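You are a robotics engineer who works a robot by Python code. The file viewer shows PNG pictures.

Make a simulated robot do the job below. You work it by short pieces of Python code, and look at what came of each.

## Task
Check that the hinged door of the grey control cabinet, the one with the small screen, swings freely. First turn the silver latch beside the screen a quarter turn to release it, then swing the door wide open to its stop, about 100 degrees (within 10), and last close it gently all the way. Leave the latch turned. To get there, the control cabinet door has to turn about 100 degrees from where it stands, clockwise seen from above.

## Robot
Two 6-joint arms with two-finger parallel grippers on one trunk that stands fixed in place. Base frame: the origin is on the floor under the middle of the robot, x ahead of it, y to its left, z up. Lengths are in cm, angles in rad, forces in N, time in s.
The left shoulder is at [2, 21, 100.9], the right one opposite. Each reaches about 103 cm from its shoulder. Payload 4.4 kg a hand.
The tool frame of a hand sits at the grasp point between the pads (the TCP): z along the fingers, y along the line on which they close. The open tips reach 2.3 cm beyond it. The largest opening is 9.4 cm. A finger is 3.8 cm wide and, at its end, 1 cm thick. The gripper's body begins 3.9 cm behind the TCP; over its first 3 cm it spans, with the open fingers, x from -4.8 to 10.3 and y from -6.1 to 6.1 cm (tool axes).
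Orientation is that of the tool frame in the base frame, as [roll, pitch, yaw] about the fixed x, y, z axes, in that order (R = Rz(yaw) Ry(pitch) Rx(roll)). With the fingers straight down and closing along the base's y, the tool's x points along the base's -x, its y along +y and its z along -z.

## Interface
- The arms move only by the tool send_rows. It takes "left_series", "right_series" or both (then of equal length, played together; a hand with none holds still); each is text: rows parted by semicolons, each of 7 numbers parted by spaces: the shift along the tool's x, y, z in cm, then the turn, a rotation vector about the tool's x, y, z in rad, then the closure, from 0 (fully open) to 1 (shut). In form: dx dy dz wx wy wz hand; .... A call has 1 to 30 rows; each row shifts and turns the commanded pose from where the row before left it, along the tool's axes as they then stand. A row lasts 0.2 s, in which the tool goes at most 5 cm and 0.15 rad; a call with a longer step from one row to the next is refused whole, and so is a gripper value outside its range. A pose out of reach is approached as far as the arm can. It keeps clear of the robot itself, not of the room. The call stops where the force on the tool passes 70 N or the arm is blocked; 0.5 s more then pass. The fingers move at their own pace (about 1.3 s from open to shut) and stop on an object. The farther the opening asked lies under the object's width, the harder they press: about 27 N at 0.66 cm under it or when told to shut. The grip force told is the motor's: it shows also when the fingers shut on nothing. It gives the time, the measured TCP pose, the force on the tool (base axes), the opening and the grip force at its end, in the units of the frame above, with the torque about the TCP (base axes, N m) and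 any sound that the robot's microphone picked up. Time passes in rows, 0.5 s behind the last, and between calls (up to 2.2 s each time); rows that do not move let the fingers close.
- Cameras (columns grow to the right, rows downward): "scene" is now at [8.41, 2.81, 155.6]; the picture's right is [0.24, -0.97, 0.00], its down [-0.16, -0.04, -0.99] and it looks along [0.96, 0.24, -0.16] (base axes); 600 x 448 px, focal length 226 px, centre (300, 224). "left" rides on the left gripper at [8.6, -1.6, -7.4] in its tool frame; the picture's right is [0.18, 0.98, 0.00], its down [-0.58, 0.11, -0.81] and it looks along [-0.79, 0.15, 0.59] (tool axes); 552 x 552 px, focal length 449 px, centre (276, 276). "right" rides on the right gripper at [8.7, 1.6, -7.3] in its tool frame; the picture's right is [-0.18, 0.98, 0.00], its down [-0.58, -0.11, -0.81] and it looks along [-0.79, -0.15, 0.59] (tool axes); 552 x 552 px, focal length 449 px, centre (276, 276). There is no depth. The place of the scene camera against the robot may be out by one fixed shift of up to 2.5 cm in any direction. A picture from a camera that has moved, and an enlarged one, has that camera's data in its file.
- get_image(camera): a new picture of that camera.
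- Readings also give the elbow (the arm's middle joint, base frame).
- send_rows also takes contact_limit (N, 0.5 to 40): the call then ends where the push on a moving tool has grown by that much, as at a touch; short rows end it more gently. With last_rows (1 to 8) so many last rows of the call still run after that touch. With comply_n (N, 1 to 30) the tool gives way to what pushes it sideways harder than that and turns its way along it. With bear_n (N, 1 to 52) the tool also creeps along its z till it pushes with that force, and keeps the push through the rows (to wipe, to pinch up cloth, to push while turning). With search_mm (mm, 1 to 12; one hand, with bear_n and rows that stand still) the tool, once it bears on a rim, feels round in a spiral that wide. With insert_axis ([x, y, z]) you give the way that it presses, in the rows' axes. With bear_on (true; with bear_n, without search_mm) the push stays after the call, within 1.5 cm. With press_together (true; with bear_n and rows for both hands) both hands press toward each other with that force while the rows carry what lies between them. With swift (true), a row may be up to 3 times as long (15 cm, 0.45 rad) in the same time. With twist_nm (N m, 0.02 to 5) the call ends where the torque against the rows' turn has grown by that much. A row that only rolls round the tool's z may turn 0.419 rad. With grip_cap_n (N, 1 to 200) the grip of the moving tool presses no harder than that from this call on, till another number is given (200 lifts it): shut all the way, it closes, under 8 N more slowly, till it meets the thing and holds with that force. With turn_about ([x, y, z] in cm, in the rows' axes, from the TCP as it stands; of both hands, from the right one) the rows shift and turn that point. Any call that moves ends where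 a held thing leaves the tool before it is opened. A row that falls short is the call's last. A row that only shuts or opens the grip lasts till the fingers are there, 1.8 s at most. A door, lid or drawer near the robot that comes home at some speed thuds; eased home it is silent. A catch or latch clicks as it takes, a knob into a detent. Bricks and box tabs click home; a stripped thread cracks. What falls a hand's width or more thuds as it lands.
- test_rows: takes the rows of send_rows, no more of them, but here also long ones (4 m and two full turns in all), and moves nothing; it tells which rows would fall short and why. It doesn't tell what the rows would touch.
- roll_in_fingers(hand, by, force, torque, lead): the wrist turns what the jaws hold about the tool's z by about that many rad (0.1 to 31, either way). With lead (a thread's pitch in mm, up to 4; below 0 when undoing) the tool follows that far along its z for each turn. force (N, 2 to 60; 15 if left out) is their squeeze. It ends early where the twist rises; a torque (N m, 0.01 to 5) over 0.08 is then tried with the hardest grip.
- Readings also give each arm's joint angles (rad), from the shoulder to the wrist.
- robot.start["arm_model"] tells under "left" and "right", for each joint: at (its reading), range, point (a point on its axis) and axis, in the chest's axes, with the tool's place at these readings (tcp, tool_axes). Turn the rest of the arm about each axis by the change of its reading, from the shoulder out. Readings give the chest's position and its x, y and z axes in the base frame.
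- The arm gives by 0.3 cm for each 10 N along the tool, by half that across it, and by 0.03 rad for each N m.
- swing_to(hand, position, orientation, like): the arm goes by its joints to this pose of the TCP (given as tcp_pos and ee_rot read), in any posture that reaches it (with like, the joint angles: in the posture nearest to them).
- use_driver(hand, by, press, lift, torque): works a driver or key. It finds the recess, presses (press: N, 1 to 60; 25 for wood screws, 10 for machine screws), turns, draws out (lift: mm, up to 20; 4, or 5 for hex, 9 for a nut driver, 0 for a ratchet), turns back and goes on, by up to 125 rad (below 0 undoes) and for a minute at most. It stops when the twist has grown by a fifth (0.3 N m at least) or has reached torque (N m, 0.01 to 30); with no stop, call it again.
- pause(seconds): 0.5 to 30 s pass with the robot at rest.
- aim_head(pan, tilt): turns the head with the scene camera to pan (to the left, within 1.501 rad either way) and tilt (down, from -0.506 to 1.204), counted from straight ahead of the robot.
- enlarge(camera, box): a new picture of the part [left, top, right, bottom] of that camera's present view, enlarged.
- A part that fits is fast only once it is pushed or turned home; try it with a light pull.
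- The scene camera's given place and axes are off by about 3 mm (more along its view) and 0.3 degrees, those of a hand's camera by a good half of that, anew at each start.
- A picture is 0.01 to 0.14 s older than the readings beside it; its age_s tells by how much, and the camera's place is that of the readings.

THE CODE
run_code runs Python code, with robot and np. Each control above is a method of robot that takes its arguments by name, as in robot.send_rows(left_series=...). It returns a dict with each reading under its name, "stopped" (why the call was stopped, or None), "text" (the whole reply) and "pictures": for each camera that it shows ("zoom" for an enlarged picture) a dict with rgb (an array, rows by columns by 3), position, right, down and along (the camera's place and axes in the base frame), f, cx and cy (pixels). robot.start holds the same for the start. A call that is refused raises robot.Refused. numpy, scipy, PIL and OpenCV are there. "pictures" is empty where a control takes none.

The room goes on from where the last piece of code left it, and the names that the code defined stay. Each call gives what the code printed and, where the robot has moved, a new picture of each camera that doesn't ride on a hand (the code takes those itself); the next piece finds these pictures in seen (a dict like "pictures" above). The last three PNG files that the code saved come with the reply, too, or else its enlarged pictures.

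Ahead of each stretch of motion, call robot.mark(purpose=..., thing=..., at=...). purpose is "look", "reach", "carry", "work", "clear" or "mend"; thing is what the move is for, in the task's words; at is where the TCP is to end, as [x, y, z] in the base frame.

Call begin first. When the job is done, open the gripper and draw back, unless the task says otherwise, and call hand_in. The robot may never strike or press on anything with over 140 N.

Request:
begin()

```text
The code runs in /workdir/runs/start0.
time: 0.0
left_tcp_pos: [58.0, 20.97, 126.48]
left_ee_rot: [-3.142, 0.001, 3.142]
left_contact_force: [0.1, -0.3, -1.2]
left_moment: [0.0, -0.01, 0.02]
left_gripper_width: 9.4
left_gripper_force: 0.0
left_joint angles: [-0.374, 0.354, 0.0, 1.433, -0.325, 1.491, 0.422]
left_elbow: [20.73, 28.97, 143.27]
right_tcp_pos: [58.13, -20.89, 126.38]
right_ee_rot: [3.141, 0.001, -3.14]
right_contact_force: [0.0, -0.6, -0.3]
right_moment: [0.04, 0.02, 0.03]
right_gripper_width: 9.39
right_gripper_force: 0.0
right_joint angles: [-0.374, 0.354, 0.0, 1.435, -0.326, 1.489, 0.422]
right_elbow: [20.75, -28.42, 143.1]
chest position: [-0.03, -0.06, 100.88]
chest axes: [[1.0, 0.0, 0.0], [0.0, 1.0, 0.0], [0.0, 0.0, 1.0]]
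head pan, tilt: [0.241, 0.161]
at 0 s; pictures: scene
```

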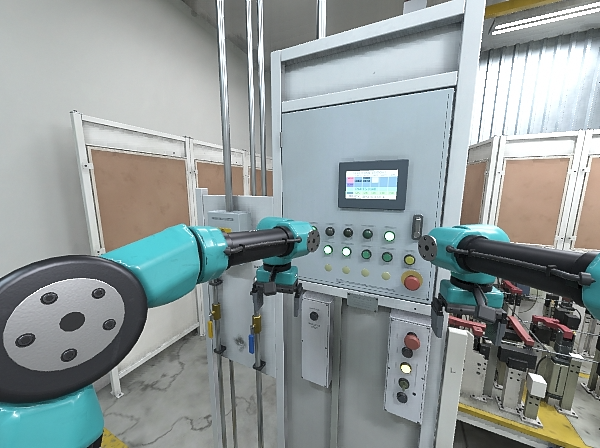

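```python
print(robot.start.keys())
print(robot.start['text'])
print(robot.start['arm_model'])
for k,v in robot.start['pictures'].items():
    print(k,{a:b for a,b in v.items() if a!='rgb'})
z1=robot.enlarge(camera='scene',box=[260,60,480,340])
z2=robot.enlarge(camera='scene',box=[380,190,455,265])
for z in (z1,z2):
    print({a:(b if a!='rgb' else b.shape) for a,b in z['pictures']['zoom'].items()})
```

```text
dict_keys(['stopped', 'text', 'time', 'left_tcp_pos', 'left_ee_rot', 'left_contact_force', 'left_moment', 'left_gripper_width', 'left_gripper_force', 'left_joint angles', 'left_elbow', 'right_tcp_pos', 'right_ee_rot', 'right_contact_force', 'right_moment', 'right_gripper_width', 'right_gripper_force', 'right_joint angles', 'right_elbow', 'chest position', 'chest axes', 'head pan, tilt', 'pictures', 'arm_model'])
time: 0.0
left_tcp_pos: [58.0, 20.97, 126.48]
left_ee_rot: [-3.142, 0.001, 3.142]
left_contact_force: [0.1, -0.3, -1.2]
left_moment: [0.0, -0.01, 0.02]
left_gripper_width: 9.4
left_gripper_force: 0.0
left_joint angles: [-0.374, 0.354, 0.0, 1.433, -0.325, 1.491, 0.422]
left_elbow: [20.73, 28.97, 143.27]
right_tcp_pos: [58.13, -20.89, 126.38]
right_ee_rot: [3.141, 0.001, -3.14]
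right_contact_force: [0.0, -0.6, -0.3]
right_moment: [0.04, 0.02, 0.03]
right_gripper_width: 9.39
right_gripper_force: 0.0
right_joint angles: [-0.374, 0.354, 0.0, 1.435, -0.326, 1.489, 0.422]
right_elbow: [20.75, -28.42, 143.1]
chest position: [-0.03, -0.06, 100.88]
chest axes: [[1.0, 0.0, 0.0], [0.0, 1.0, 0.0], [0.0, 0.0, 1.0]]
head pan, tilt: [0.241, 0.161]
{'left': {'at': [-0.37402, 0.35483, 0.0, 1.43361, -0.3255, 1.48999, 0.42272], 'range': [[-2.25147, 2.25147], [-1.46608, 2.05949], [0.0, 0.0], [0.03491, 2.56563], [-2.86234, 2.86234], [-2.00713, 2.00713], [-3.00197, 3.00197]], 'point': [[2.0, 14.84, -16.77], [2.0, 20.96, 0.0], [6.54, 23.8, 12.97], [20.7, 28.61, 42.37], [32.3, 24.83, 45.29], [58.09, 20.97, 43.25], [58.09, 20.97, 36.25]], 'axis': [[0.0, 0.3429, 0.9394], [0.3653, 0.8744, -0.3192], [0.0, 0.0, 0.0], [0.3653, 0.8744, -0.3192], [-0.9089, 0.4091, 0.0805], [0.4104, 0.9119, -0.0005], [0.0, 0.0005, 1.0]], 'slides': [False, False, False, False, False, False, False], 'tcp': [58.09, 20.96, 25.55], 'tool_axes': [[-1.0, 0.0002, 0.0], [0.0002, 1.0, -0.0005], [0.0, -0.0005, -1.0]]}, 'right': {'at': [-0.37402, 0.35448, 0.0, 1.43536, -0.3262, 1.48789, 0.42307], 'range': [[-2.25147, 2.25147], [-1.46608, 2.05949], [0.0, 0.0], [0.03491, 2.56563], [-2.86234, 2.86234], [-2.00713, 2.00713], [-3.00197, 3.00197]], 'point': [[2.0, -14.84, -16.77], [2.0, -20.96, 0.0], [6.53, -23.8, 12.97], [20.69, -28.62, 42.37], [32.29, -24.84, 45.28], [58.08, -20.96, 43.22], [58.08, -20.96, 36.22]], 'axis': [[0.0, 0.3429, -0.9394], [-0.3653, 0.8745, 0.3192], [0.0, 0.0, 0.0], [-0.3653, 0.8745, 0.3192], [0.9087, 0.4095, -0.0818], [-0.4109, 0.9117, -0.0002], [0.001, 0.0002, -1.0]], 'slides': [False, False, False, False, False, False, False], 'tcp': [58.09, -20.96, 25.52], 'tool_axes': [[-1.0, -0.0003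, -0.001], [-0.0003, 1.0, 0.0002], [0.001, 0.0002, -1.0]]}}
scene {'position': array([  8.41,   2.81, 155.6 ]), 'right': array([ 0.2392, -0.971 ,  0.    ]), 'down': array([-0.1554, -0.0383, -0.9871]), 'along': array([ 0.9585,  0.2361, -0.16  ]), 'f': 225.6, 'cx': 300.0, 'cy': 224.0, 'age_s': 0.018}
right {'position': array([ 49.34, -19.47, 133.77]), 'right': array([1.846e-01, 9.828e-01, 7.000e-04]), 'down': array([ 0.5809, -0.1097,  0.8065]), 'along': array([ 0.7927, -0.1485, -0.5912]), 'f': 449.1, 'cx': 276.0, 'cy': 276.0, 'age_s': 0.015}
left {'position': array([ 49.36,  19.52, 133.95]), 'right': array([-0.1843,  0.9828, -0.0012]), 'down': array([0.5815, 0.11  , 0.806 ]), 'along': array([ 0.7923,  0.1479, -0.5919]), 'f': 449.1, 'cx': 276.0, 'cy': 276.0, 'age_s': 0.044}
{'position': array([  8.41,   2.81, 155.6 ]), 'right': array([ 0.2392, -0.971 ,  0.    ]), 'down': array([-0.1554, -0.0383, -0.9871]), 'along': array([ 0.9585,  0.2361, -0.16  ]), 'f': 360.9, 'cx': 188.0, 'cy': 262.4, 'age_s': 0.018, 'rgb': (448, 600, 3)}
{'position': array([  8.41,   2.81, 155.6 ]), 'right': array([ 0.2392, -0.971 ,  0.    ]), 'down': array([-0.1554, -0.0383, -0.9871]), 'along': array([ 0.9585,  0.2361, -0.16  ]), 'f': 1347.5, 'cx': -401.9, 'cy': 203.1, 'age_s': 0.018, 'rgb': (448, 600, 3)}
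at 0 s; pictures: 002_zoom.png, 003_zoom.png
```

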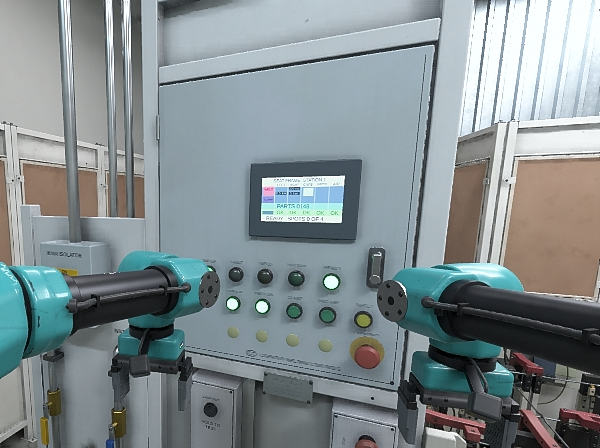

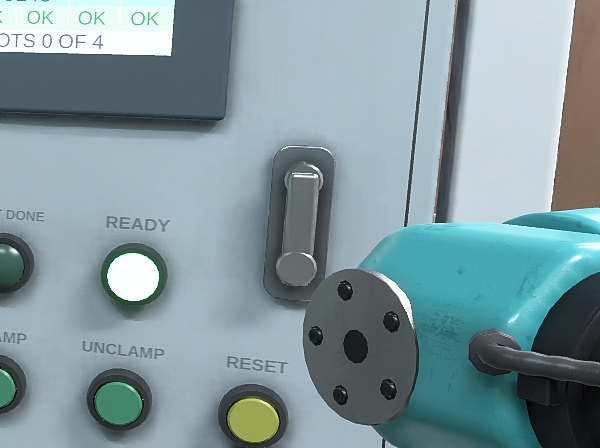

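```python
from PIL import Image
import cv2
P0={}
for c in ('left','right','scene'):
    r=robot.get_image(camera=c)
    P0[c]=r['pictures'][c]
Image.fromarray(P0['left']['rgb']).save('l0.png')
Image.fromarray(P0['right']['rgb']).save('r0.png')
```

```text
at 0 s; pictures: l0.png, r0.png
```

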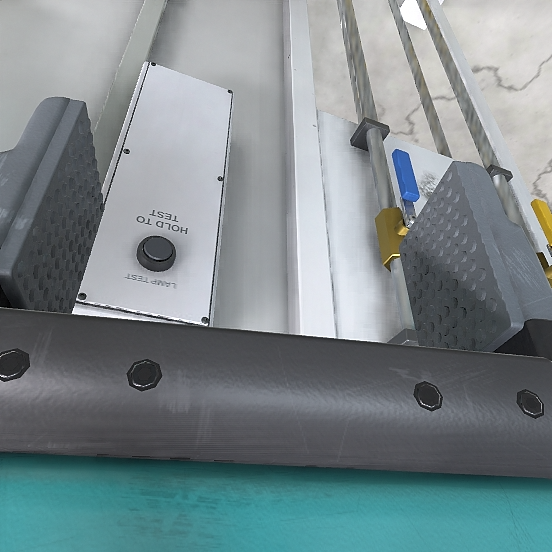

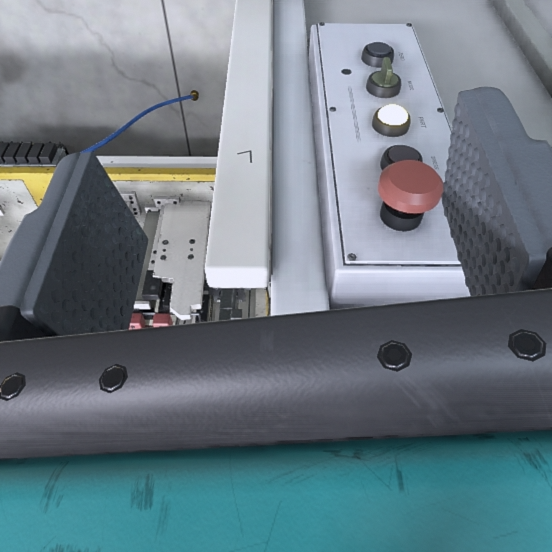

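```python
Z={}
def zoom(name,cam,box):
    z=robot.enlarge(camera=cam,box=box)['pictures']['zoom']
    Z[name]=z
    Image.fromarray(z['rgb']).save(name+'.png')
    return z
zoom('a','scene',[270,280,370,395])
zoom('b','scene',[360,305,480,425])
zoom('c','scene',[240,100,340,175])
```

```text
at 0 s; pictures: a.png, b.png, c.png
```

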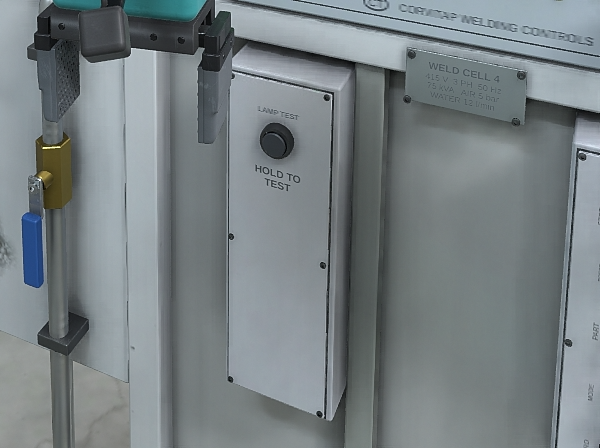

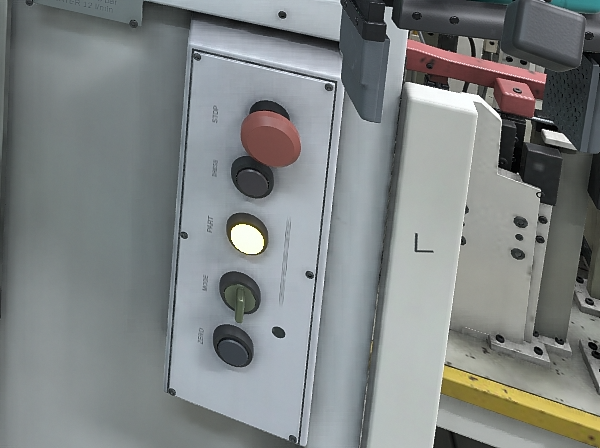

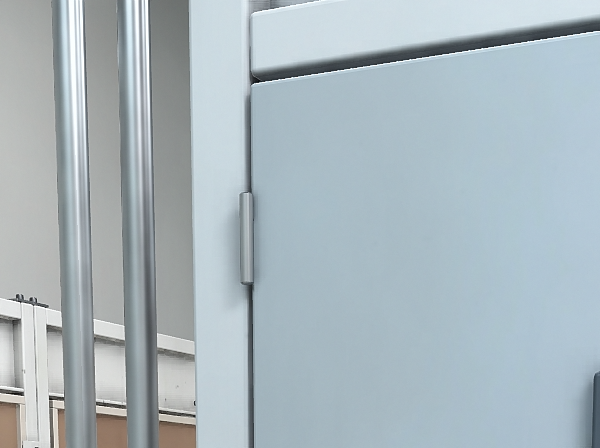

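```python
def ray(p,u,v):
    d=p['along']+p['right']*(u-p['cx'])/p['f']+p['down']*(v-p['cy'])/p['f']
    return np.array(p['position'],float),d/np.linalg.norm(d)
def tri(*obs):
    A=np.zeros((3,3));b=np.zeros(3);rs=[]
    for p,u,v in obs:
        o,d=ray(p,u,v);M=np.eye(3)-np.outer(d,d);A+=M;b+=M@o;rs.append((o,d))
    X=np.linalg.solve(A,b)
    return X,[round(float(np.linalg.norm(np.cross(X-o,d))),2) for o,d in rs]
def proj(p,X):
    d=np.array(X)-p['position'];z=d@p['along']
    return np.array([p['cx']+p['f']*(d@p['right'])/z,p['cy']+p['f']*(d@p['down'])/z])
np.set_printoptions(precision=3,suppress=True)
L=P0['left'];Rr=P0['right']
pairsL=[((328,97),(82,297)),((232,75),(205,320.5)),((231,237),(220,178.5)),((323,265),(126,151)),((231,379),(229.5,91.5)),((320,414),(153,64))]
pairsR=[((329,87),(352,257)),((309,274),(333,109)),((184,235),(440,111)),((172,392),(408,25)),((293,438),(322,24))]
for a,b in pairsL: print(tri((Z['a'],*a),(L,*b)))
for a,b in pairsR: print(tri((Z['b'],*a),(Rr,*b)))
zoom('d','scene',[400,60,500,135])
zoom('e','scene',[370,245,470,320])
zoom('f','scene',[250,225,350,300])
```

```text
(array([ 78.297,  10.788, 116.589]), [0.4, 0.4])
(array([ 79.658,  19.568, 116.789]), [0.42, 0.42])
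(array([ 78.169,  19.39 , 102.177]), [0.27, 0.27])
(array([ 77.112,  10.922, 101.644]), [0.33, 0.33])
(array([78.297, 19.382, 87.543]), [0.23, 0.23])
(array([77.049, 10.92 , 86.953]), [0.28, 0.28])
(array([ 73.239, -18.572, 115.823]), [0.63, 0.63])
(array([ 72.097, -18.354, 100.815]), [0.67, 0.67])
(array([ 74.516,  -9.49 , 100.142]), [0.66, 0.66])
(array([74.213, -9.517, 85.294]), [0.72, 0.72])
(array([ 71.936, -18.334,  86.122]), [0.64, 0.64])
at 0 s; pictures: d.png, e.png, f.png
```

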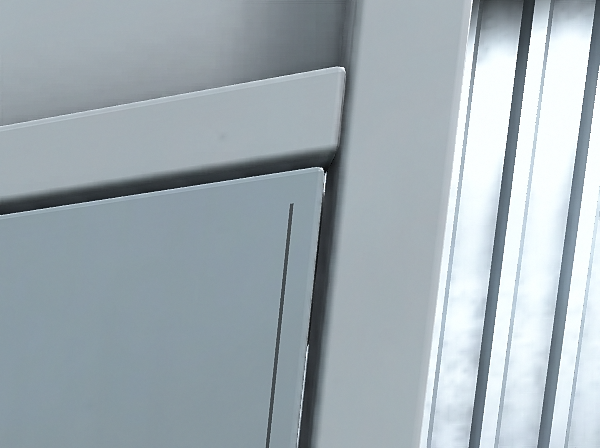

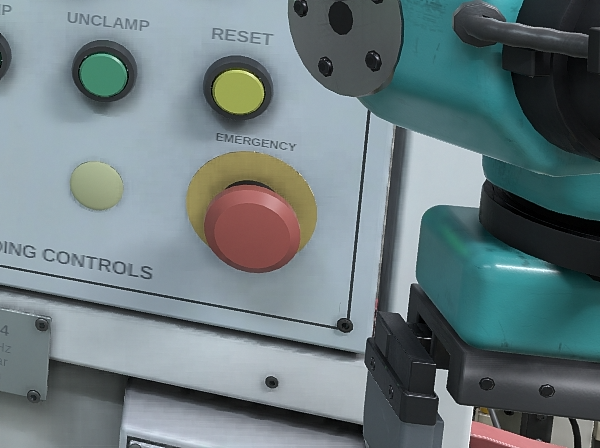

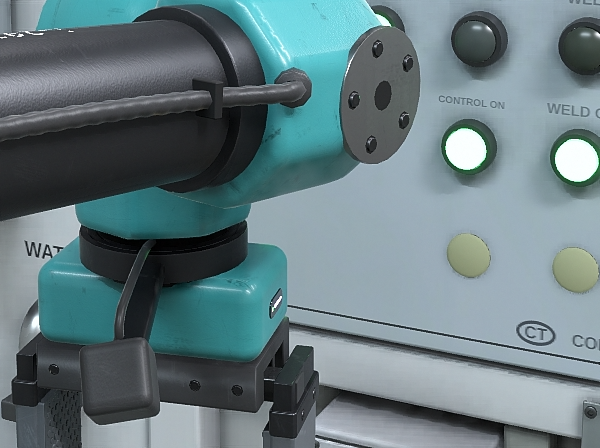

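```python
def hdir(o1,o2):
    n=np.cross(ray(*o1)[1],ray(*o2)[1]);d=np.cross(n,[0,0,1]);d/=np.linalg.norm(d)
    if d[1]<0:d=-d
    return d,np.degrees(np.arctan2(d[0],d[1]))
print(hdir((Z['c'],253,84),(Z['d'],321,167.5)))
print(hdir((Z['f'],290,330),(Z['e'],360,353)))
print(hdir((Z['f'],290,309),(Z['e'],335,324.5)))
from scipy.optimize import least_squares
def shifted(p,s):
    q=dict(p);q['position']=np.array(p['position'])+s;return q
def res(x,ang):
    s=x[:3];r=[]
    n=np.array([np.cos(ang),-np.sin(ang),0])
    k=0
    for zc,hc,pairs,d in (('a',L,pairsL,x[3]),('b',Rr,pairsR,x[4])):
        for a,b in pairs:
            o,dd=ray(hc,*b);t=(d-n@o)/(n@dd);X=o+t*dd
            r+=list((proj(shifted(Z[zc],s),X)-a)/3)
    return np.r_[r,s/2]
for ang in (10,11,12,13):
    o=least_squares(res,[0,0,0,74,74],args=(np.radians(ang),));print(ang,o.x,o.cost)
```

```text
(array([ 0.185,  0.983, -0.   ]), np.float64(10.672462572695478))
(array([ 0.176,  0.984, -0.   ]), np.float64(10.111061189896347))
(array([ 0.182,  0.983, -0.   ]), np.float64(10.468933561797225))
10 [-1.616 -0.456 -0.187 75.778 74.713] 2.486485108929286
11 [-1.62  -0.456 -0.182 75.287 74.724] 1.7259126592507157
12 [-1.626 -0.456 -0.175 74.772 74.711] 1.4259183684437897
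13 [-1.633 -0.457 -0.166 74.233 74.675] 1.601974377156256
at 0 s; pictures: none, as the robot has not moved
```

```python
from scipy.spatial.transform import Rotation as Rot
AM=robot.start['arm_model'];CH=np.array(robot.start['chest position'])
def fk(side,q,full=False):
    m=AM[side];R=np.eye(3);t=np.zeros(3);pts=[]
    for i in range(7):
        p=np.array(m['point'][i]);a=np.array(m['axis'][i])
        pts.append(R@p+t+CH)
        if np.linalg.norm(a)<.5:continue
        Ri=Rot.from_rotvec(a/np.linalg.norm(a)*(q[i]-m['at'][i])).as_matrix()
        t=t+R@(p-Ri@p);R=R@Ri
    P=R@np.array(m['tcp'])+t+CH;RR=R@np.array(m['tool_axes']).T
    return (P,RR,np.array(pts)) if full else (P,RR)
IDX=[0,1,3,4,5,6]
def ik(side,P,R,q0):
    def f(x):
        q=np.zeros(7);q[IDX]=x;p,r=fk(side,q)
        return np.r_[(p-P)/30,Rot.from_matrix(R.T@r).as_rotvec()]
    o=least_squares(f,np.array(q0)[IDX],method='lm');q=np.zeros(7);q[IDX]=o.x
    return q,np.linalg.norm(o.fun)
S0=np.array([-1.62,-.456,-.18]);ang=np.radians(10.5)
nin=np.array([np.cos(ang),-np.sin(ang),0]);ul=np.array([np.sin(ang),np.cos(ang),0]);up=np.array([0,0,1.])
def onplane(p,u,v,d,n=None):
    n=nin if n is None else n
    o,dd=ray(p,u,v);return o+dd*(d-n@o)/(n@dd)
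Z['z2']=z2['pictures']['zoom']
for d in (75,77,79):
    print(d,'hinge',onplane(shifted(Z['c'],S0),246.5,238,d-.5),'TR',onplane(shifted(Z['d'],S0),322,168,d),'BR',onplane(shifted(Z['e'],S0),366,354,d),'pivot',onplane(shifted(Z['z2'],S0),303,178,d-1),'knob',onplane(shifted(Z['z2'],S0),296,269,d-3))
H=onplane(shifted(Z['c'],S0),246.5,238,76.5);PV=onplane(shifted(Z['z2'],S0),303,178,76)
def Rax(a,t):return Rot.from_rotvec(np.array(a)*t).as_matrix()
def grasp_pose(tilt,off=2.0,out=2.0):
    z=nin*np.cos(tilt)-up*np.sin(tilt);y=ul;x=np.cross(y,z)
    return PV-nin*out-up*off,np.c_[x,y,z]
def moved(P,R,lat,door):
    A=Rax(nin,lat);P=PV+A@(P-PV);R=A@R
    B=Rax(up,-door);return H+B@(P-H),B@R
for tilt in (0,30,45,55):
    print('tilt',tilt)
    P,R=grasp_pose(np.radians(tilt));q=np.array(robot.start['left_joint angles'])
    for lat,door in [(0,0),(30,0),(60,0),(90,0)]+[(90,a) for a in range(10,101,10)]:
        p,r=moved(P,R,np.radians(lat),np.radians(door));q,e=ik('left',p,r,q);pts=fk('left',q,True)[2]
        print(lat,door,q.round(2),round(e,3),'tcp',p.round(0),'elb',pts[3].round(0),'wr',pts[5].round(0))
```

```text
75 hinge [ 80.773  27.003 170.883] TR [ 72.67  -19.461 178.98 ] BR [ 72.709 -19.253 123.087] pivot [ 72.65  -14.081 146.836] knob [ 70.701 -13.623 143.035]
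77 hinge [ 82.941  27.725 171.336] TR [ 74.587 -20.095 179.666] BR [ 74.626 -19.882 122.146] pivot [ 74.595 -14.566 146.583] knob [ 72.645 -14.109 142.658]
79 hinge [ 85.109  28.447 171.789] TR [ 76.503 -20.73  180.351] BR [ 76.544 -20.51  121.206] pivot [ 76.539 -15.051 146.329] knob [ 74.589 -14.594 142.282]
tilt 0
0 0 [-0.65  0.65  0.    1.31 -2.12  0.57  1.89] 0.0 tcp [ 73. -14. 145.] elb [ 27.  15. 140.] wr [ 55. -11. 145.]
30 0 [-0.64  0.64  0.    1.32 -2.12  0.55  1.36] 0.0 tcp [ 73. -13. 145.] elb [ 27.  16. 140.] wr [ 55. -10. 145.]
60 0 [-0.63  0.63  0.    1.31 -2.11  0.54  0.82] 0.0 tcp [ 73. -12. 146.] elb [ 27.  16. 140.] wr [ 56.  -9. 146.]
90 0 [-0.64  0.63  0.    1.29 -2.07  0.53  0.25] 0.0 tcp [ 73. -12. 147.] elb [ 27.  16. 140.] wr [ 56.  -9. 147.]
90 10 [-0.6   0.44  0.    1.53 -2.36  0.38  0.53] 0.0 tcp [ 66. -10. 147.] elb [ 21.  22. 144.] wr [ 50.  -4. 147.]
90 20 [-0.53  0.28  0.    1.62 -3.01  0.16  1.14] 0.0 tcp [ 60.  -6. 147.] elb [ 16.  28. 145.] wr [ 45.   3. 147.]
90 30 [-0.71  0.13  0.    1.67 -5.84 -0.02  4.01] 0.035 tcp [ 54.  -2. 147.] elb [ 10.  30. 146.] wr [ 41.  10. 146.]
90 40 [-0.58  0.    0.    1.66 -5.32  0.32  3.47] 0.0 tcp [ 50.   4. 147.] elb [  5.  35. 146.] wr [ 38.  17. 147.]
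90 50 [-0.41 -0.09  0.    1.67 -5.19  0.67  3.34] 0.0 tcp [ 46.  10. 147.] elb [  2.  37. 145.] wr [ 37.  25. 147.]
90 60 [-0.2  -0.12  0.    1.62 -5.13  1.07  3.29] 0.0 tcp [ 43.  16. 147.] elb [  1.  37. 145.] wr [ 37.  33. 147.]
90 70 [ 0.02 -0.08  0.    1.51 -5.08  1.47  3.27] 0.0 tcp [ 42.  23. 147.] elb [  2.  37. 145.] wr [ 39.  41. 147.]
90 80 [ 0.19  0.01  0.    1.34 -5.02  1.83  3.29] 0.0 tcp [ 42.  31. 147.] elb [  6.  38. 144.] wr [ 42.  48. 147.]
90 90 [ 0.33  0.15  0.    1.1  -4.92  2.15  3.38] 0.0 tcp [ 43.  38. 147.] elb [ 13.  40. 142.] wr [ 46.  55. 147.]
90 100 [ 0.42  0.35  0.    0.75 -4.68  2.42  3.62] 0.0 tcp [ 45.  44. 147.] elb [ 20.  43. 138.] wr [ 52.  61. 147.]
tilt 30
0 0 [-0.78  0.79  0.    0.81 -0.88  0.92  0.72] 0.0 tcp [ 73. -14. 145.] elb [ 28.   7. 138.] wr [ 58. -11. 153.]
30 0 [-0.79  0.83  0.    0.81 -1.17  1.05  0.46] 0.0 tcp [ 73. -13. 145.] elb [ 28.   6. 137.] wr [ 57. -15. 153.]
60 0 [-0.78  0.83  0.    0.91 -1.49  1.11  0.24] 0.0 tcp [ 73. -12. 146.] elb [ 29.   6. 137.] wr [ 56. -17. 150.]
90 0 [-0.74  0.81  0.    1.03 -1.84  1.12  0.04] 0.0 tcp [ 73. -12. 147.] elb [ 29.   8. 137.] wr [ 56. -18. 147.]
90 10 [-0.75  0.56  0.    1.44 -1.95  1.01  0.22] 0.0 tcp [ 66. -10. 147.] elb [ 23.  15. 143.] wr [ 49. -13. 147.]
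90 20 [-0.74  0.35  0.    1.72 -2.06  0.86  0.34] 0.0 tcp [ 60.  -6. 147.] elb [ 17.  23. 145.] wr [ 42.  -6. 147.]
90 30 [-0.69  0.16  0.    1.91 -2.21  0.66  0.44] 0.0 tcp [ 54.  -2. 147.] elb [ 11.  30. 146.] wr [ 37.   1. 147.]
90 40 [-0.56 -0.02  0.    2.02 -2.5   0.37  0.66] 0.0 tcp [ 50.   4. 147.] elb [  5.  35. 145.] wr [ 33.  10. 147.]
90 50 [-0.48 -0.15  0.    1.84 -4.19 -0.01  2.31] 0.068 tcp [ 46.  10. 147.] elb [ -1.  38. 144.] wr [ 30.  17. 145.]
90 60 [-0.5  -0.26  0.    1.85 -5.61  0.27  3.75] 0.0 tcp [ 43.  16. 147.] elb [ -5.  40. 143.] wr [ 30.  28. 147.]
90 70 [-0.14 -0.27  0.    1.72 -5.22  0.81  3.36] 0.0 tcp [ 42.  23. 147.] elb [ -6.  38. 144.] wr [ 31.  37. 147.]
90 80 [ 0.17 -0.19  0.    1.56 -5.1   1.28  3.28] 0.0 tcp [ 42.  31. 147.] elb [ -3.  36. 145.] wr [ 33.  46. 147.]
90 90 [ 0.36 -0.04  0.    1.34 -5.03  1.66  3.28] 0.0 tcp [ 43.  38. 147.] elb [  4.  38. 145.] wr [ 37.  54. 147.]
90 100 [ 0.48  0.15  0.    1.03 -4.94  1.97  3.37] 0.0 tcp [ 45.  44. 147.] elb [ 12.  41. 142.] wr [ 42.  62. 147.]
tilt 45
0 0 [-0.79  0.99  0.    0.31 -0.64  1.34  0.44] 0.067 tcp [ 73. -14. 145.] elb [ 31.   1. 132.] wr [ 59. -11. 156.]
30 0 [-0.81  1.03  0.    0.36 -1.01  1.41  0.2 ] 0.074 tcp [ 73. -13. 145.] elb [ 31.  -1. 131.] wr [ 58. -16. 154.]
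60 0 [-0.8   1.09  0.    0.38 -1.39  1.42 -0.05] 0.038 tcp [ 73. -12. 146.] elb [ 32.  -2. 129.] wr [ 58. -20. 151.]
90 0 [-0.76  1.    0.    0.7  -1.8   1.37 -0.12] 0.0 tcp [ 73. -12. 147.] elb [ 32.   1. 131.] wr [ 58. -22. 147.]
90 10 [-0.79  0.67  0.    1.3  -1.86  1.29  0.15] 0.0 tcp [ 66. -10. 147.] elb [ 25.  11. 141.] wr [ 50. -17. 147.]
90 20 [-0.8   0.44  0.    1.64 -1.93  1.16  0.27] 0.0 tcp [ 60.  -6. 147.] elb [ 18.  19. 145.] wr [ 43. -11. 147.]
90 30 [-0.78  0.23  0.    1.88 -2.02  0.99  0.34] 0.0 tcp [ 54.  -2. 147.] elb [ 12.  27. 146.] wr [ 37.  -3. 147.]
90 40 [-0.7   0.03  0.    2.05 -2.14  0.75  0.39] 0.0 tcp [ 50.   4. 147.] elb [  6.  34. 146.] wr [ 32.   5. 147.]
90 50 [-0.53 -0.16  0.    2.13 -2.38  0.41  0.54] 0.0 tcp [ 46.  10. 147.] elb [ -1.  39. 144.] wr [ 29.  14. 147.]
90 60 [-0.4  -0.27  0.    1.9  -4.22 -0.03  2.32] 0.094 tcp [ 43.  16. 147.] elb [ -6.  40. 143.] wr [ 27.  22. 145.]
90 70 [-0.35 -0.34  0.    1.84 -5.55  0.36  3.67] 0.0 tcp [ 42.  23. 147.] elb [ -9.  40. 142.] wr [ 28.  34. 147.]
90 80 [ 0.08 -0.28  0.    1.67 -5.17  0.94  3.32] 0.0 tcp [ 42.  31. 147.] elb [ -7.  36. 144.] wr [ 29.  43. 147.]
90 90 [ 0.35 -0.14  0.    1.46 -5.07  1.38  3.27] 0.0 tcp [ 43.  38. 147.] elb [ -1.  36. 145.] wr [ 33.  52. 147.]
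90 100 [ 0.49  0.04  0.    1.18 -5.    1.71  3.31] 0.0 tcp [ 45.  44. 147.] elb [  7.  40. 144.] wr [ 38.  61. 147.]
tilt 55
0 0 [-0.78  0.98  0.    0.3  -0.57  1.46  0.42] 0.155 tcp [ 73. -14. 145.] elb [ 31.   1. 132.] wr [ 59. -10. 156.]
30 0 [-0.81  1.03  0.    0.35 -0.99  1.54  0.2 ] 0.163 tcp [ 73. -13. 145.] elb [ 31.  -1. 131.] wr [ 58. -16. 154.]
60 0 [-0.8   1.1   0.    0.38 -1.41  1.55 -0.04] 0.122 tcp [ 73. -12. 146.] elb [ 32.  -2. 128.] wr [ 58. -21. 150.]
90 0 [-0.76  1.16  0.    0.37 -1.82  1.48 -0.27] 0.041 tcp [ 73. -12. 147.] elb [ 34.  -3. 125.] wr [ 59. -24. 146.]
90 10 [-0.8   0.75  0.    1.18 -1.82  1.46  0.09] 0.0 tcp [ 66. -10. 147.] elb [ 26.   8. 139.] wr [ 52. -20. 147.]
90 20 [-0.82  0.5   0.    1.56 -1.87  1.34  0.23] 0.0 tcp [ 60.  -6. 147.] elb [ 20.  16. 144.] wr [ 44. -14. 147.]
90 30 [-0.82  0.28  0.    1.84 -1.93  1.19  0.3 ] 0.0 tcp [ 54.  -2. 147.] elb [ 14.  24. 146.] wr [ 37.  -6. 147.]
90 40 [-0.77  0.07  0.    2.03 -2.02  0.98  0.34] 0.0 tcp [ 50.   4. 147.] elb [  7.  32. 146.] wr [ 32.   2. 147.]
90 50 [-0.64 -0.13  0.    2.15 -2.15  0.68  0.37] 0.0 tcp [ 46.  10. 147.] elb [  1.  38. 145.] wr [ 28.  11. 147.]
90 60 [-0.35 -0.29  0.    2.14 -2.67  0.2   0.78] 0.0 tcp [ 43.  16. 147.] elb [ -7.  40. 143.] wr [ 26.  21. 147.]
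90 70 [-0.4  -0.38  0.    2.15 -0.91 -0.05 -0.98] 0.031 tcp [ 42.  23. 147.] elb [-11.  41. 141.] wr [ 26.  32. 147.]
90 80 [ 0.15 -0.36  0.    2.11 -1.68 -0.73 -0.32] 0.0 tcp [ 42.  31. 147.] elb [-11.  35. 144.] wr [ 27.  41. 147.]
90 90 [ 0.45 -0.24  0.    1.93 -1.79 -1.19 -0.28] 0.0 tcp [ 43.  38. 147.] elb [ -4.  34. 146.] wr [ 31.  50. 147.]
90 100 [ 0.6  -0.06  0.    1.68 -1.86 -1.52 -0.24] 0.0 tcp [ 45.  44. 147.] elb [  3.  38. 145.] wr [ 35.  59. 147.]
at 0 s; pictures: none, as the robot has not moved
```

```python
import time
def prep(side):
    m=AM[side];return [(np.array(m['point'][i]),np.array(m['axis'][i])/np.linalg.norm(m['axis'][i]),m['at'][i]) for i in IDX],np.array(m['tcp']),Rot.from_matrix(np.array(m['tool_axes']).T).as_matrix(),np.array(m['range'])[IDX]
PM={s:prep(s) for s in ('left','right')}
def rod(a,t):
    K=np.array([[0,-a[2],a[1]],[a[2],0,-a[0]],[-a[1],a[0],0]]);return np.eye(3)+np.sin(t)*K+(1-np.cos(t))*K@K
def fk6(side,x):
    J,tcp,TA,_=PM[side];R=np.eye(3);t=np.zeros(3);ps=[];ax=[]
    for (p,a,at),q in zip(J,x):
        ps.append(R@p+t+CH);ax.append(R@a);Ri=rod(a,q-at);t=t+R@(p-Ri@p);R=R@Ri
    P=R@tcp+t+CH;ps=np.array(ps);ax=np.array(ax)
    return P,R@TA,ps,ax
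def jac(P,ps,ax):return np.r_[np.cross(ax,P-ps).T/30,ax.T]
def ik6(side,P,R,x0,it=40,lam=1e-4):
    x=np.array(x0,float)
    for k in range(it):
        p,r,ps,ax=fk6(side,x);e=np.r_[(P-p)/30,Rot.from_matrix(R@r.T).as_rotvec()];J=jac(p,ps,ax)
        if np.linalg.norm(e)<1e-5:break
        dx=np.linalg.solve(J.T@J+lam*np.eye(6),J.T@e);x+=dx*min(1,.5/np.abs(dx).max())
    return x,np.linalg.norm(e),np.linalg.svd(J)[1][-1]*np.sign(np.linalg.det(J))
rng=np.random.default_rng(0)
def allik(side,P,R,n=40):
    lim=PM[side][3];S=[]
    for k in range(n):
        x0=rng.uniform(lim[:,0],lim[:,1]);x0[0]*=.5
        x,e,s=ik6(side,P,R,x0);x=(x+np.pi)%(2*np.pi)-np.pi
        if e<1e-4 and (x>lim[:,0]-.15).all() and (x<lim[:,1]+.15).all() and not any(np.abs(x-y).max()<.02 for y,_ in S):S.append((x,s))
    return sorted(S,key=lambda a:a[0][3])
t0=time.time()
P,R=grasp_pose(np.radians(35))
for lat,door in [(0,0),(45,0),(90,0)]+[(90,a) for a in (20,30,40,45,50,55,60,65,70,80,90,100)]:
    print(lat,door)
    for x,s in allik('left',*moved(P,R,np.radians(lat),np.radians(door))):print('    ',x.round(2),round(s,3))
print(time.time()-t0)
```

```text
0 0
     [-0.78  0.88  0.59 -0.76  1.09  0.58] -0.115
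     [-0.79  1.11  0.06 -0.68  1.31  0.38] 0.126
45 0
     [-0.8   0.92  0.66 -1.26  1.21  0.23] -0.133
     [-0.8   1.18  0.08 -1.16  1.33 -0.08] 0.141
90 0
     [-0.75  0.86  0.95 -1.82  1.21 -0.  ] -0.271
     [ 2.39 -1.55  0.95 -1.3  -1.22  1.84] -0.272
     [-0.78  0.93  0.45  1.5  -1.17  2.67] 0.203
     [ 2.36 -1.49  0.45  1.64  1.17 -0.83] 0.203
90 20
     [-0.76  0.38  1.7  -2.01  0.96  0.31] -0.394
     [-0.83  0.41  1.3   1.43 -0.92  2.99] 0.366
90 30
     [-0.72  0.18  1.91 -2.13  0.77  0.4 ] -0.325
     [-0.82  0.21  1.53  1.43 -0.73  3.01] 0.302
90 40
     [-0.61 -0.01  2.04 -2.33  0.5   0.52] -0.21
     [-0.74  0.02  1.69  1.5  -0.49  2.93] 0.203
     [ 2.27 -1.61  1.78  2.51  1.8  -2.01] 0.61
90 45
     [-0.52 -0.1   2.06 -2.55  0.33  0.69] -0.131
     [-0.66 -0.07  1.75  1.64 -0.32  2.78] 0.135
     [ 2.3  -1.56  1.85  2.6   1.94 -2.05] 0.556
90 50
     [ 2.35 -1.51  1.9   2.72  2.09 -2.05] 0.472
90 55
90 60
90 65
     [-0.22 -0.32  2.16 -1.53 -0.44 -0.43] 0.176
     [-0.39 -0.3   1.82  0.81  0.39 -2.68] -0.128
90 70
     [-0.02 -0.32  2.12 -1.69 -0.72 -0.32] 0.294
     [-0.19 -0.29  1.76  1.01  0.67 -2.87] -0.23
90 80
     [ 0.29 -0.25  1.98 -1.82 -1.2  -0.27] 0.473
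     [ 0.14 -0.22  1.6   1.17  1.17 -3.  ] -0.416
90 90
     [ 0.48 -0.11  1.77 -1.89 -1.57 -0.25] 0.546
     [ 0.36 -0.08  1.38  1.24  1.57 -3.01] -0.547
90 100
     [ 0.58  0.08  1.49 -1.93 -1.86 -0.2 ] 0.508
     [ 0.49  0.12  1.08  1.32  1.89 -2.94] -0.467
1.8355703353881836
at 0 s; pictures: none, as the robot has not moved
```

```python
acc=[]
for k in range(6):
    z=robot.enlarge(camera='scene',box=[392,208,442,246])['pictures']['zoom'];acc.append(z['rgb'].astype(float))
Z['lat']=z
im=np.mean(acc,0)
im=np.clip((im-40)*1.5,0,255).astype(np.uint8)
Image.fromarray(im[40:420,180:420]).resize((720,1140),Image.BICUBIC).save('lat.png')
```

```text
at 0 s; pictures: lat.png
```

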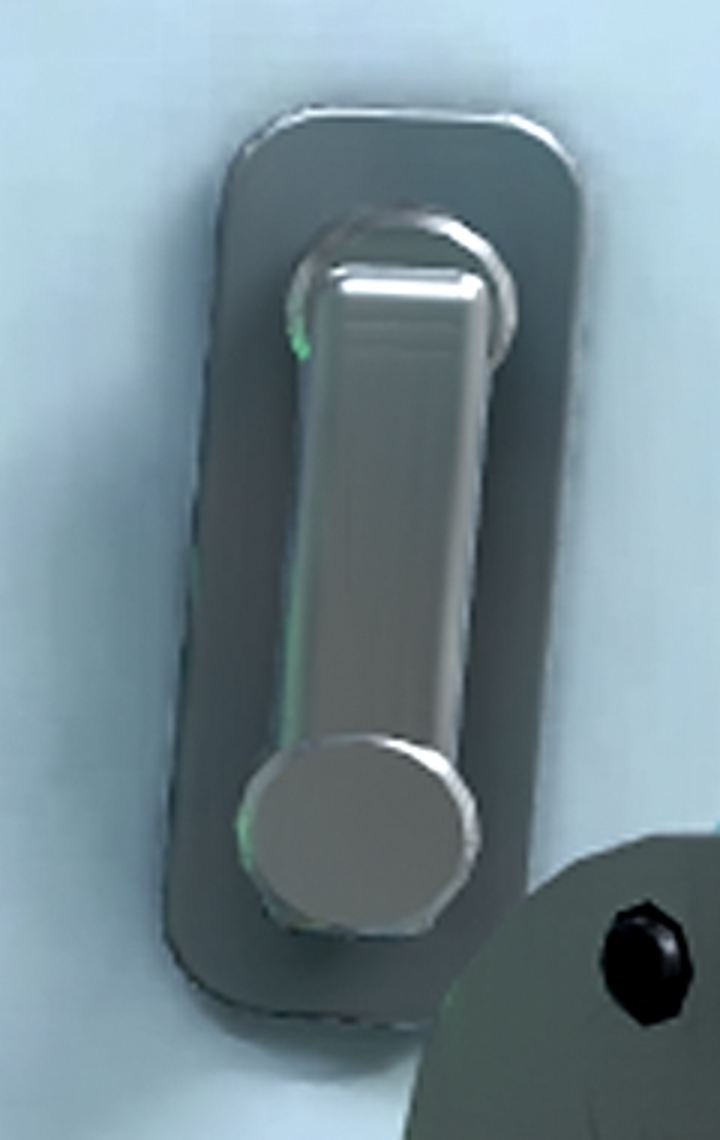

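```python
def grasp_pose2(al,be,off=2.0,out=2.0,tip=1.0,flip=False):
    # closed state, lever down. al: from above; be: from the left (becomes from above after the turn)
    z=nin*np.cos(al)-up*np.sin(al);y=ul;x=np.cross(y,z);R=Rax(up,-be)@np.c_[x,y,z]
    if flip:R=R@np.diag([-1,-1,1])
    return PV-nin*out-up*off-R[:,2]*tip,R
path=[(a,0) for a in range(0,91,5)]+[(90,a) for a in np.arange(1,103,1.)]
def follow(P,R,x,verbose=False):
    X=[];S=[]
    for lat,door in path:
        x,e,s=ik6('left',*moved(P,R,np.radians(lat),np.radians(door)),x)
        if e>1e-3:return None,(lat,door)
        X.append(x);S.append(s)
    return np.array(X),np.array(S)
for al in (20,30,35):
  for be in (-30,-20,-15,-10,10,15,20,25,30,35):
    P,R=grasp_pose2(np.radians(al),np.radians(be))
    for x,s in allik('left',P,R,20):
        X,S=follow(P,R,x)
        if X is None:print(al,be,x.round(2),'fail',S)
        else:print(al,be,x.round(2),'minS',np.abs(S).min().round(3),'maxstep',np.abs(np.diff(X[19:],axis=0)).max().round(2),'min',X.min(0).round(2),'max',X.max(0).round(2))
```

```text
20 -30 [-0.82  0.93  0.72 -1.37  1.24  1.24] minS 0.16 maxstep 0.05 min [-0.82 -0.21  0.72 -4.56  0.77  0.74] max [ 0.58  0.93  2.04 -1.37  2.1   3.63]
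20 -30 [ 2.38 -1.4   0.7  -1.15 -1.5  -2.83] minS 0.167 maxstep 0.04 min [ 2.37 -1.88  0.7  -1.33 -1.66 -4.89] max [ 3.62 -1.4   2.06  2.06 -0.71 -2.83]
20 -20 [-0.8   0.81  0.92 -1.35  1.06  1.25] minS 0.208 maxstep 0.07 min [-0.8  -0.23  0.92 -4.72  0.52  0.57] max [ 0.56  0.81  1.99 -1.35  2.13  3.59]
20 -20 [-0.74  0.88  0.43  2.02 -1.14 -2.37] minS 0.187 maxstep 0.08 min [-0.83 -0.26  0.43 -1.68 -2.14 -2.94] max [ 0.55  0.88  2.24  2.02 -0.51 -0.01]
20 -20 [ 2.32 -1.41  0.43  2.07  1.36  0.5 ] minS 0.193 maxstep 0.06 min [ 2.3  -1.82  0.43  1.77  0.78 -1.83] max [ 3.76 -1.35  2.21  5.35  2.1   0.5 ]
20 -15 [-0.79  0.77  0.99 -1.33  0.96  1.23] minS 0.157 maxstep 0.09 min [-0.79 -0.24  0.99 -4.8   0.38  0.48] max [ 0.55  0.77  1.96 -1.33  2.15  3.57]
20 -15 [-0.72  0.83  0.52  2.07 -1.05 -2.4 ] minS 0.146 maxstep 0.1 min [-0.82 -0.27  0.52 -1.75 -2.14 -3.08] max [ 0.56  0.83  2.22  2.07 -0.38 -0.04]
20 -15 [ 2.32 -1.44  0.53  2.16  1.36  0.39] minS 0.236 maxstep 0.06 min [ 2.29 -1.79  0.53  1.85  0.86 -1.86] max [ 3.76 -1.31  2.18  5.36  2.18  0.39]
20 -10 [-0.78  0.74  1.04 -1.31  0.87  1.19] minS 0.099 maxstep 0.14 min [-0.78 -0.24  0.93 -4.91  0.24  0.37] max [ 0.53  0.74  1.95 -1.31  2.17  3.55]
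20 -10 [-0.7   0.79  0.59  2.14 -0.96 -2.44] minS 0.094 maxstep 0.15 min [-0.81 -0.27  0.59 -1.82 -2.15 -3.22] max [ 0.56  0.8   2.2   2.14 -0.23 -0.07]
20 10 [-0.74  0.65  1.12 -1.04  0.55  0.84] minS 0.016 maxstep 0.3 min [-0.77 -0.24  0.72 -1.92  0.04 -3.  ] max [0.46 0.74 2.05 1.32 2.23 0.84]
20 10 [-0.6   0.69  0.79  2.55 -0.66 -2.85] minS 0.016 maxstep 0.32 min [-0.76 -0.26  0.58  1.78 -2.18 -6.54] max [ 0.56  0.8   2.05  4.28 -0.04 -2.85]
20 10 [ 2.37 -1.47  0.8   2.64  1.43 -0.02] minS 0.189 maxstep 0.1 min [ 2.27 -1.63  0.59  2.02  1.23 -2.04] max [ 3.71 -1.13  1.99  5.33  2.55 -0.02]
20 15 [-0.73  0.64  1.11 -0.88  0.5   0.66] minS 0.104 maxstep 0.12 min [-0.79 -0.23  0.67 -1.62  0.25 -3.01] max [0.43 0.77 1.98 1.24 2.25 0.66]
20 15 [-0.57  0.68  0.82  2.71 -0.61 -3.01] minS 0.103 maxstep 0.13 min [-0.75 -0.25  0.49  1.9  -2.18 -6.55] max [ 0.56  0.83  1.98  4.15 -0.25 -3.01]
20 15 [ 2.38 -1.47  0.83  2.73  1.46 -0.09] minS 0.165 maxstep 0.12 min [ 2.27 -1.59  0.5   2.03  1.29 -2.09] max [ 3.7  -1.1   1.95  5.3   2.62 -0.09]
20 20 [-0.72  0.65  1.07 -0.67  0.48  0.44] minS 0.16 maxstep 0.08 min [-0.81 -0.23  0.63 -1.43  0.38 -3.03] max [0.41 0.81 1.9  1.15 2.26 0.44]
20 20 [ 2.4  -1.46  0.84  2.83  1.49 -0.14] minS 0.14 maxstep 0.14 min [ 2.26 -1.56  0.36  2.04  1.33 -2.14] max [ 3.68 -1.06  1.91  5.27  2.68 -0.14]
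20 20 [-0.55  0.67  0.86  2.88 -0.57  3.09] minS 0.155 maxstep 0.09 min [-0.74 -0.24  0.36  2.   -2.18 -0.29] max [ 0.55  0.88  1.91  4.07 -0.38  3.09]
20 25 [-0.72  0.65  1.01 -0.44  0.5   0.19] minS 0.151 maxstep 0.07 min [-0.83 -0.21  0.59 -1.28  0.5  -3.05] max [0.38 0.86 1.84 1.06 2.27 0.19]
20 30 [-0.7   0.66  0.93 -0.22  0.55 -0.05] fail (75, 0)
20 35 [-0.48  0.67  0.92 -2.87 -0.59  2.53] fail (40, 0)
20 35 [-0.68  0.68  0.86 -0.03  0.62 -0.25] fail (50, 0)
30 -20 [-0.82  0.94  0.56 -1.08  1.23  0.95] minS 0.091 maxstep 0.09 min [-0.82 -0.28  0.56 -4.73  0.45  0.48] max [ 0.58  0.94  2.07 -1.08  1.99  3.54]
30 -15 [-0.81  0.88  0.68 -1.05  1.14  0.93] minS 0.136 maxstep 0.12 min [-0.81 -0.29  0.68 -4.82  0.33  0.39] max [ 0.56  0.88  2.06 -1.05  2.01  3.51]
30 -15 [-0.82  1.17  0.03 -0.95  1.34  0.62] minS 0.158 maxstep 0.07 min [-0.88  1.11 -1.76 -1.64  0.9  -1.8 ] max [0.63 1.64 0.03 2.05 2.05 0.62]
30 -10 [-0.8   0.83  0.76 -1.01  1.06  0.89] minS 0.078 maxstep 0.18 min [-0.81 -0.29  0.76 -4.93  0.18  0.28] max [ 0.55  0.84  2.05 -1.01  2.02  3.48]
30 -10 [-0.81  1.19 -0.05 -0.87  1.34  0.5 ] minS 0.196 maxstep 0.07 min [-0.88  1.08 -1.72 -1.57  0.97 -1.85] max [ 0.62  1.61 -0.05  2.04  2.12  0.5 ]
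30 -10 [ 2.33 -1.28  0.26  2.29  1.42  0.41] minS 0.098 maxstep 0.08 min [ 2.25 -1.76  0.25  1.67  1.01 -1.93] max [ 3.77 -1.28  2.15  5.22  2.32  0.41]
30 -10 [-0.69  0.92  0.27  2.33 -1.21 -2.68] minS 0.064 maxstep 0.22 min [-0.85 -0.32  0.26 -1.81 -2.01 -3.29] max [ 0.59  0.94  2.22  2.33 -0.15 -0.1 ]
30 10 [-0.77  0.74  0.85 -0.71  0.83  0.51] minS 0.031 maxstep 0.24 min [-0.8  -0.29  0.77 -1.9   0.08 -3.03] max [0.48 0.84 2.11 1.24 2.06 0.51]
30 10 [ 2.37 -1.35  0.55  2.63  1.5   0.04] minS 0.097 maxstep 0.12 min [ 2.24 -1.64  0.24  1.8   1.26 -2.14] max [ 3.73 -1.16  2.01  5.2   2.58  0.04]
30 10 [-0.6   0.78  0.56  2.68 -0.95 -2.98] minS 0.029 maxstep 0.32 min [-0.81 -0.31  0.24  1.68 -2.02 -6.56] max [ 0.59  0.94  2.09  4.29 -0.05 -2.98]
30 15 [-0.75  0.74  0.83 -0.59  0.81  0.37] minS 0.111 maxstep 0.13 min [-0.82 -0.29  0.68 -1.67  0.26 -3.05] max [0.45 0.88 2.05 1.17 2.07 0.37]
30 15 [-0.58  0.77  0.59  2.78 -0.92 -3.1 ] fail (45, 0)
30 20 [-0.74  0.74  0.8  -0.47  0.81  0.22] minS 0.075 maxstep 0.1 min [-0.83 -0.28  0.52 -1.52  0.38 -3.07] max [0.43 0.94 1.99 1.09 2.07 0.22]
30 20 [ 2.39 -1.34  0.59  2.81  1.54 -0.09] fail (30, 0)
30 20 [-0.56  0.76  0.61  2.9  -0.9   3.06] fail (30, 0)
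30 25 [-0.73  0.74  0.75 -0.34  0.83  0.07] fail (35, 0)
30 25 [-0.54  0.76  0.62  3.01 -0.89  2.94] fail (25, 0)
30 30 [-0.71  0.76  0.68 -0.21  0.88 -0.08] fail (25, 0)
30 35 [-0.7   0.78  0.61 -0.09  0.94 -0.21] fail (20, 0)
35 -10 [-0.81  0.95  0.47 -0.88  1.23  0.71] minS 0.057 maxstep 0.21 min [-0.82 -0.31  0.47 -4.96  0.14  0.24] max [ 0.56  0.96  2.09 -0.88  1.95  3.46]
35 -10 [-0.81  1.06  0.22 -0.85  1.32  0.6 ] minS 0.059 maxstep 0.07 min [-0.9   1.06 -1.72 -1.66  1.02 -1.86] max [0.63 1.62 0.22 1.96 2.14 0.6 ]
35 10 [-0.77  0.81  0.65 -0.61  1.01  0.4 ] minS 0.034 maxstep 0.23 min [-0.81 -0.32  0.49 -1.9   0.09 -3.04] max [0.48 0.95 2.13 1.22 1.98 0.4 ]
35 10 [ 2.37 -1.06 -0.1   2.61  1.27  0.22] fail (10, 0)
35 10 [-0.6   0.88  0.34  2.72 -1.15 -3.05] fail (10, 0)
35 10 [-0.6   1.07 -0.09  2.75 -1.37  3.13] fail (10, 0)
35 15 [-0.76  0.81  0.64 -0.51  1.    0.28] fail (30, 0)
35 15 [-0.76  1.12 -0.06 -0.44  1.35  0.09] fail (30, 0)
35 15 [ 2.38 -1.24  0.35  2.71  1.5   0.02] fail (10, 0)
35 15 [-0.58  0.86  0.38  2.81 -1.12  3.14] fail (10, 0)
35 20 [-0.75  0.81  0.6  -0.41  1.    0.15] fail (20, 0)
35 20 [-0.75  1.1  -0.06 -0.35  1.35  0.01] fail (20, 0)
35 20 [ 2.39 -1.24  0.36  2.8   1.51 -0.05] fail (10, 0)
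35 20 [-0.56  0.85  0.4   2.9  -1.11  3.04] fail (10, 0)
35 25 [-0.73  0.82  0.55 -0.31  1.03  0.03] fail (15, 0)
35 25 [-0.54  0.86  0.4   3.   -1.11  2.93] fail (10, 0)
35 30 [-0.72  0.85  0.47 -0.21  1.09 -0.1 ] fail (10, 0)
35 35 [-0.7   0.91  0.32 -0.11  1.19 -0.21] fail (5, 0)
35 35 [-0.7   0.99  0.12 -0.11  1.3  -0.22] fail (5, 0)
at 0 s; pictures: none, as the robot has not moved
```

```python
D=np.radians
def hand(lat,door,a,b,gam=0,off=3.0,out=2.2,tip=1.0,back=0):
    # lat: clockwise seen from the front (deg); a: hand leans to the free edge; b: hand comes from above
    lat,door,a,b,gam=map(D,(lat,door,a,b,gam))
    l=Rax(nin,lat)@(-up);lg=Rax(nin,lat+gam)@(-up)
    z=(nin*np.cos(a)+ul*np.sin(a))*np.cos(b)-up*np.sin(b)
    y=np.cross(z,lg);y/=np.linalg.norm(y);R=np.c_[np.cross(y,z),y,z]
    P=PV-nin*out+l*off-z*(tip+back)
    B=Rax(up,-door);return H+B@(P-H),B@R
def run(seq,x,every=1,show=True):
    X=[];S=[]
    for i,k in enumerate(seq):
        x,e,s=ik6('left',*hand(*k),x);X.append(x);S.append(s)
        if show and (i%every==0 or e>1e-3):print(np.round(k,0),x.round(2),round(s,2),'FAIL' if e>1e-3 else '')
    return np.array(X),np.array(S)
xs=[-0.76,0.68,1.1,-1.2,0.7,1.0]
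for sg in (1,-1):
  for a0,b in ((10,20),):
    print('dir',sg)
    seq=[(sg*l,0,a0,b,0) for l in np.arange(0,91,3)]+[(sg*90,d,a0+(36-a0)*np.clip((d-20)/80,0,1),b,0) for d in np.arange(2,103,2)]
    X,S=run(seq,xs,5)
```

```text
dir 1
[ 0  0 10 20  0] [-0.78  0.72  1.1  -1.34  0.86  1.24] -0.25 
[15  0 10 20  0] [-0.77  0.71  1.11 -1.34  0.85  0.96] -0.25 
[30  0 10 20  0] [-0.76  0.7   1.11 -1.34  0.84  0.67] -0.25 
[45  0 10 20  0] [-0.76  0.7   1.1  -1.33  0.84  0.37] -0.25 
[60  0 10 20  0] [-0.76  0.7   1.08 -1.31  0.85  0.07] -0.24 
[75  0 10 20  0] [-0.76  0.7   1.05 -1.29  0.85 -0.22] -0.24 
[90  0 10 20  0] [-0.76  0.71  1.02 -1.27  0.87 -0.51] -0.23 
[90. 10. 10. 20.  0.] [-0.77  0.48  1.38 -1.3   0.69 -0.46] -0.25 
[90. 20. 10. 20.  0.] [-0.76  0.29  1.61 -1.23  0.52 -0.55] -0.2 
[90. 30. 13. 20.  0.] [-0.76  0.12  1.76 -1.08  0.43 -0.75] -0.17 
[90. 40. 16. 20.  0.] [-0.75 -0.02  1.83 -0.72  0.4  -1.17] -0.17 
[90. 50. 20. 20.  0.] [-0.69 -0.14  1.79 -0.22  0.49 -1.75] -0.2 
[90. 60. 23. 20.  0.] [-0.52 -0.21  1.7   0.23  0.69 -2.28] -0.25 
[90. 70. 26. 20.  0.] [-0.25 -0.21  1.57  0.55  1.   -2.67] -0.33 
[90. 80. 30. 20.  0.] [ 0.02 -0.15  1.41  0.75  1.34 -2.92] -0.45 
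[90. 90. 33. 20.  0.] [ 0.24 -0.02  1.19  0.87  1.65 -3.06] -0.48 
[ 90. 100.  36.  20.   0.] [ 0.38  0.16  0.88  0.97  1.93 -3.1 ] -0.37 
dir -1
[ 0  0 10 20  0] [-0.78  0.72  1.1  -1.34  0.86  1.24] -0.25 
[-15   0  10  20   0] [-0.79  0.73  1.07 -1.34  0.87  1.5 ] -0.25 
[-30   0  10  20   0] [-0.79  0.75  1.04 -1.32  0.88  1.75] -0.24 
[-45   0  10  20   0] [-0.8   0.76  1.01 -1.31  0.89  1.97] -0.23 
[-60   0  10  20   0] [-0.81  0.78  0.96 -1.29  0.91  2.19] -0.22 
[-75   0  10  20   0] [-0.82  0.8   0.91 -1.26  0.93  2.39] -0.21 
[-90   0  10  20   0] [-0.83  0.81  0.86 -1.24  0.94  2.6 ] -0.2 
[-90.  10.  10.  20.   0.] [-0.85  0.53  1.33 -1.31  0.76  2.73] -0.26 
[-90.  20.  10.  20.   0.] [-0.85  0.32  1.62 -1.3   0.59  2.71] -0.23 
[-90.  30.  13.  20.   0.] [-0.86  0.13  1.81 -1.22  0.5   2.58] -0.2 
[-90.  40.  16.  20.   0.] [-0.86 -0.05  1.92 -0.96  0.44  2.27] -0.18 
[-90.  50.  20.  20.   0.] [-0.84 -0.21  1.93 -0.51  0.47  1.74] -0.19 
[-90.  60.  23.  20.   0.] [-0.69 -0.31  1.84  0.01  0.63  1.13] -0.21 
[-90.  70.  26.  20.   0.] [-0.36 -0.34  1.69  0.46  0.95  0.59] -0.27 
[-90.  80.  30.  20.   0.] [ 0.03 -0.27  1.51  0.75  1.35  0.23] -0.39 
[-90.  90.  33.  20.   0.] [ 0.31 -0.13  1.28  0.9   1.71  0.04] -0.51 
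[-90. 100.  36.  20.   0.] [ 0.48  0.07  0.97  1.01  2.   -0.01] -0.41
at 0 s; pictures: none, as the robot has not moved
```

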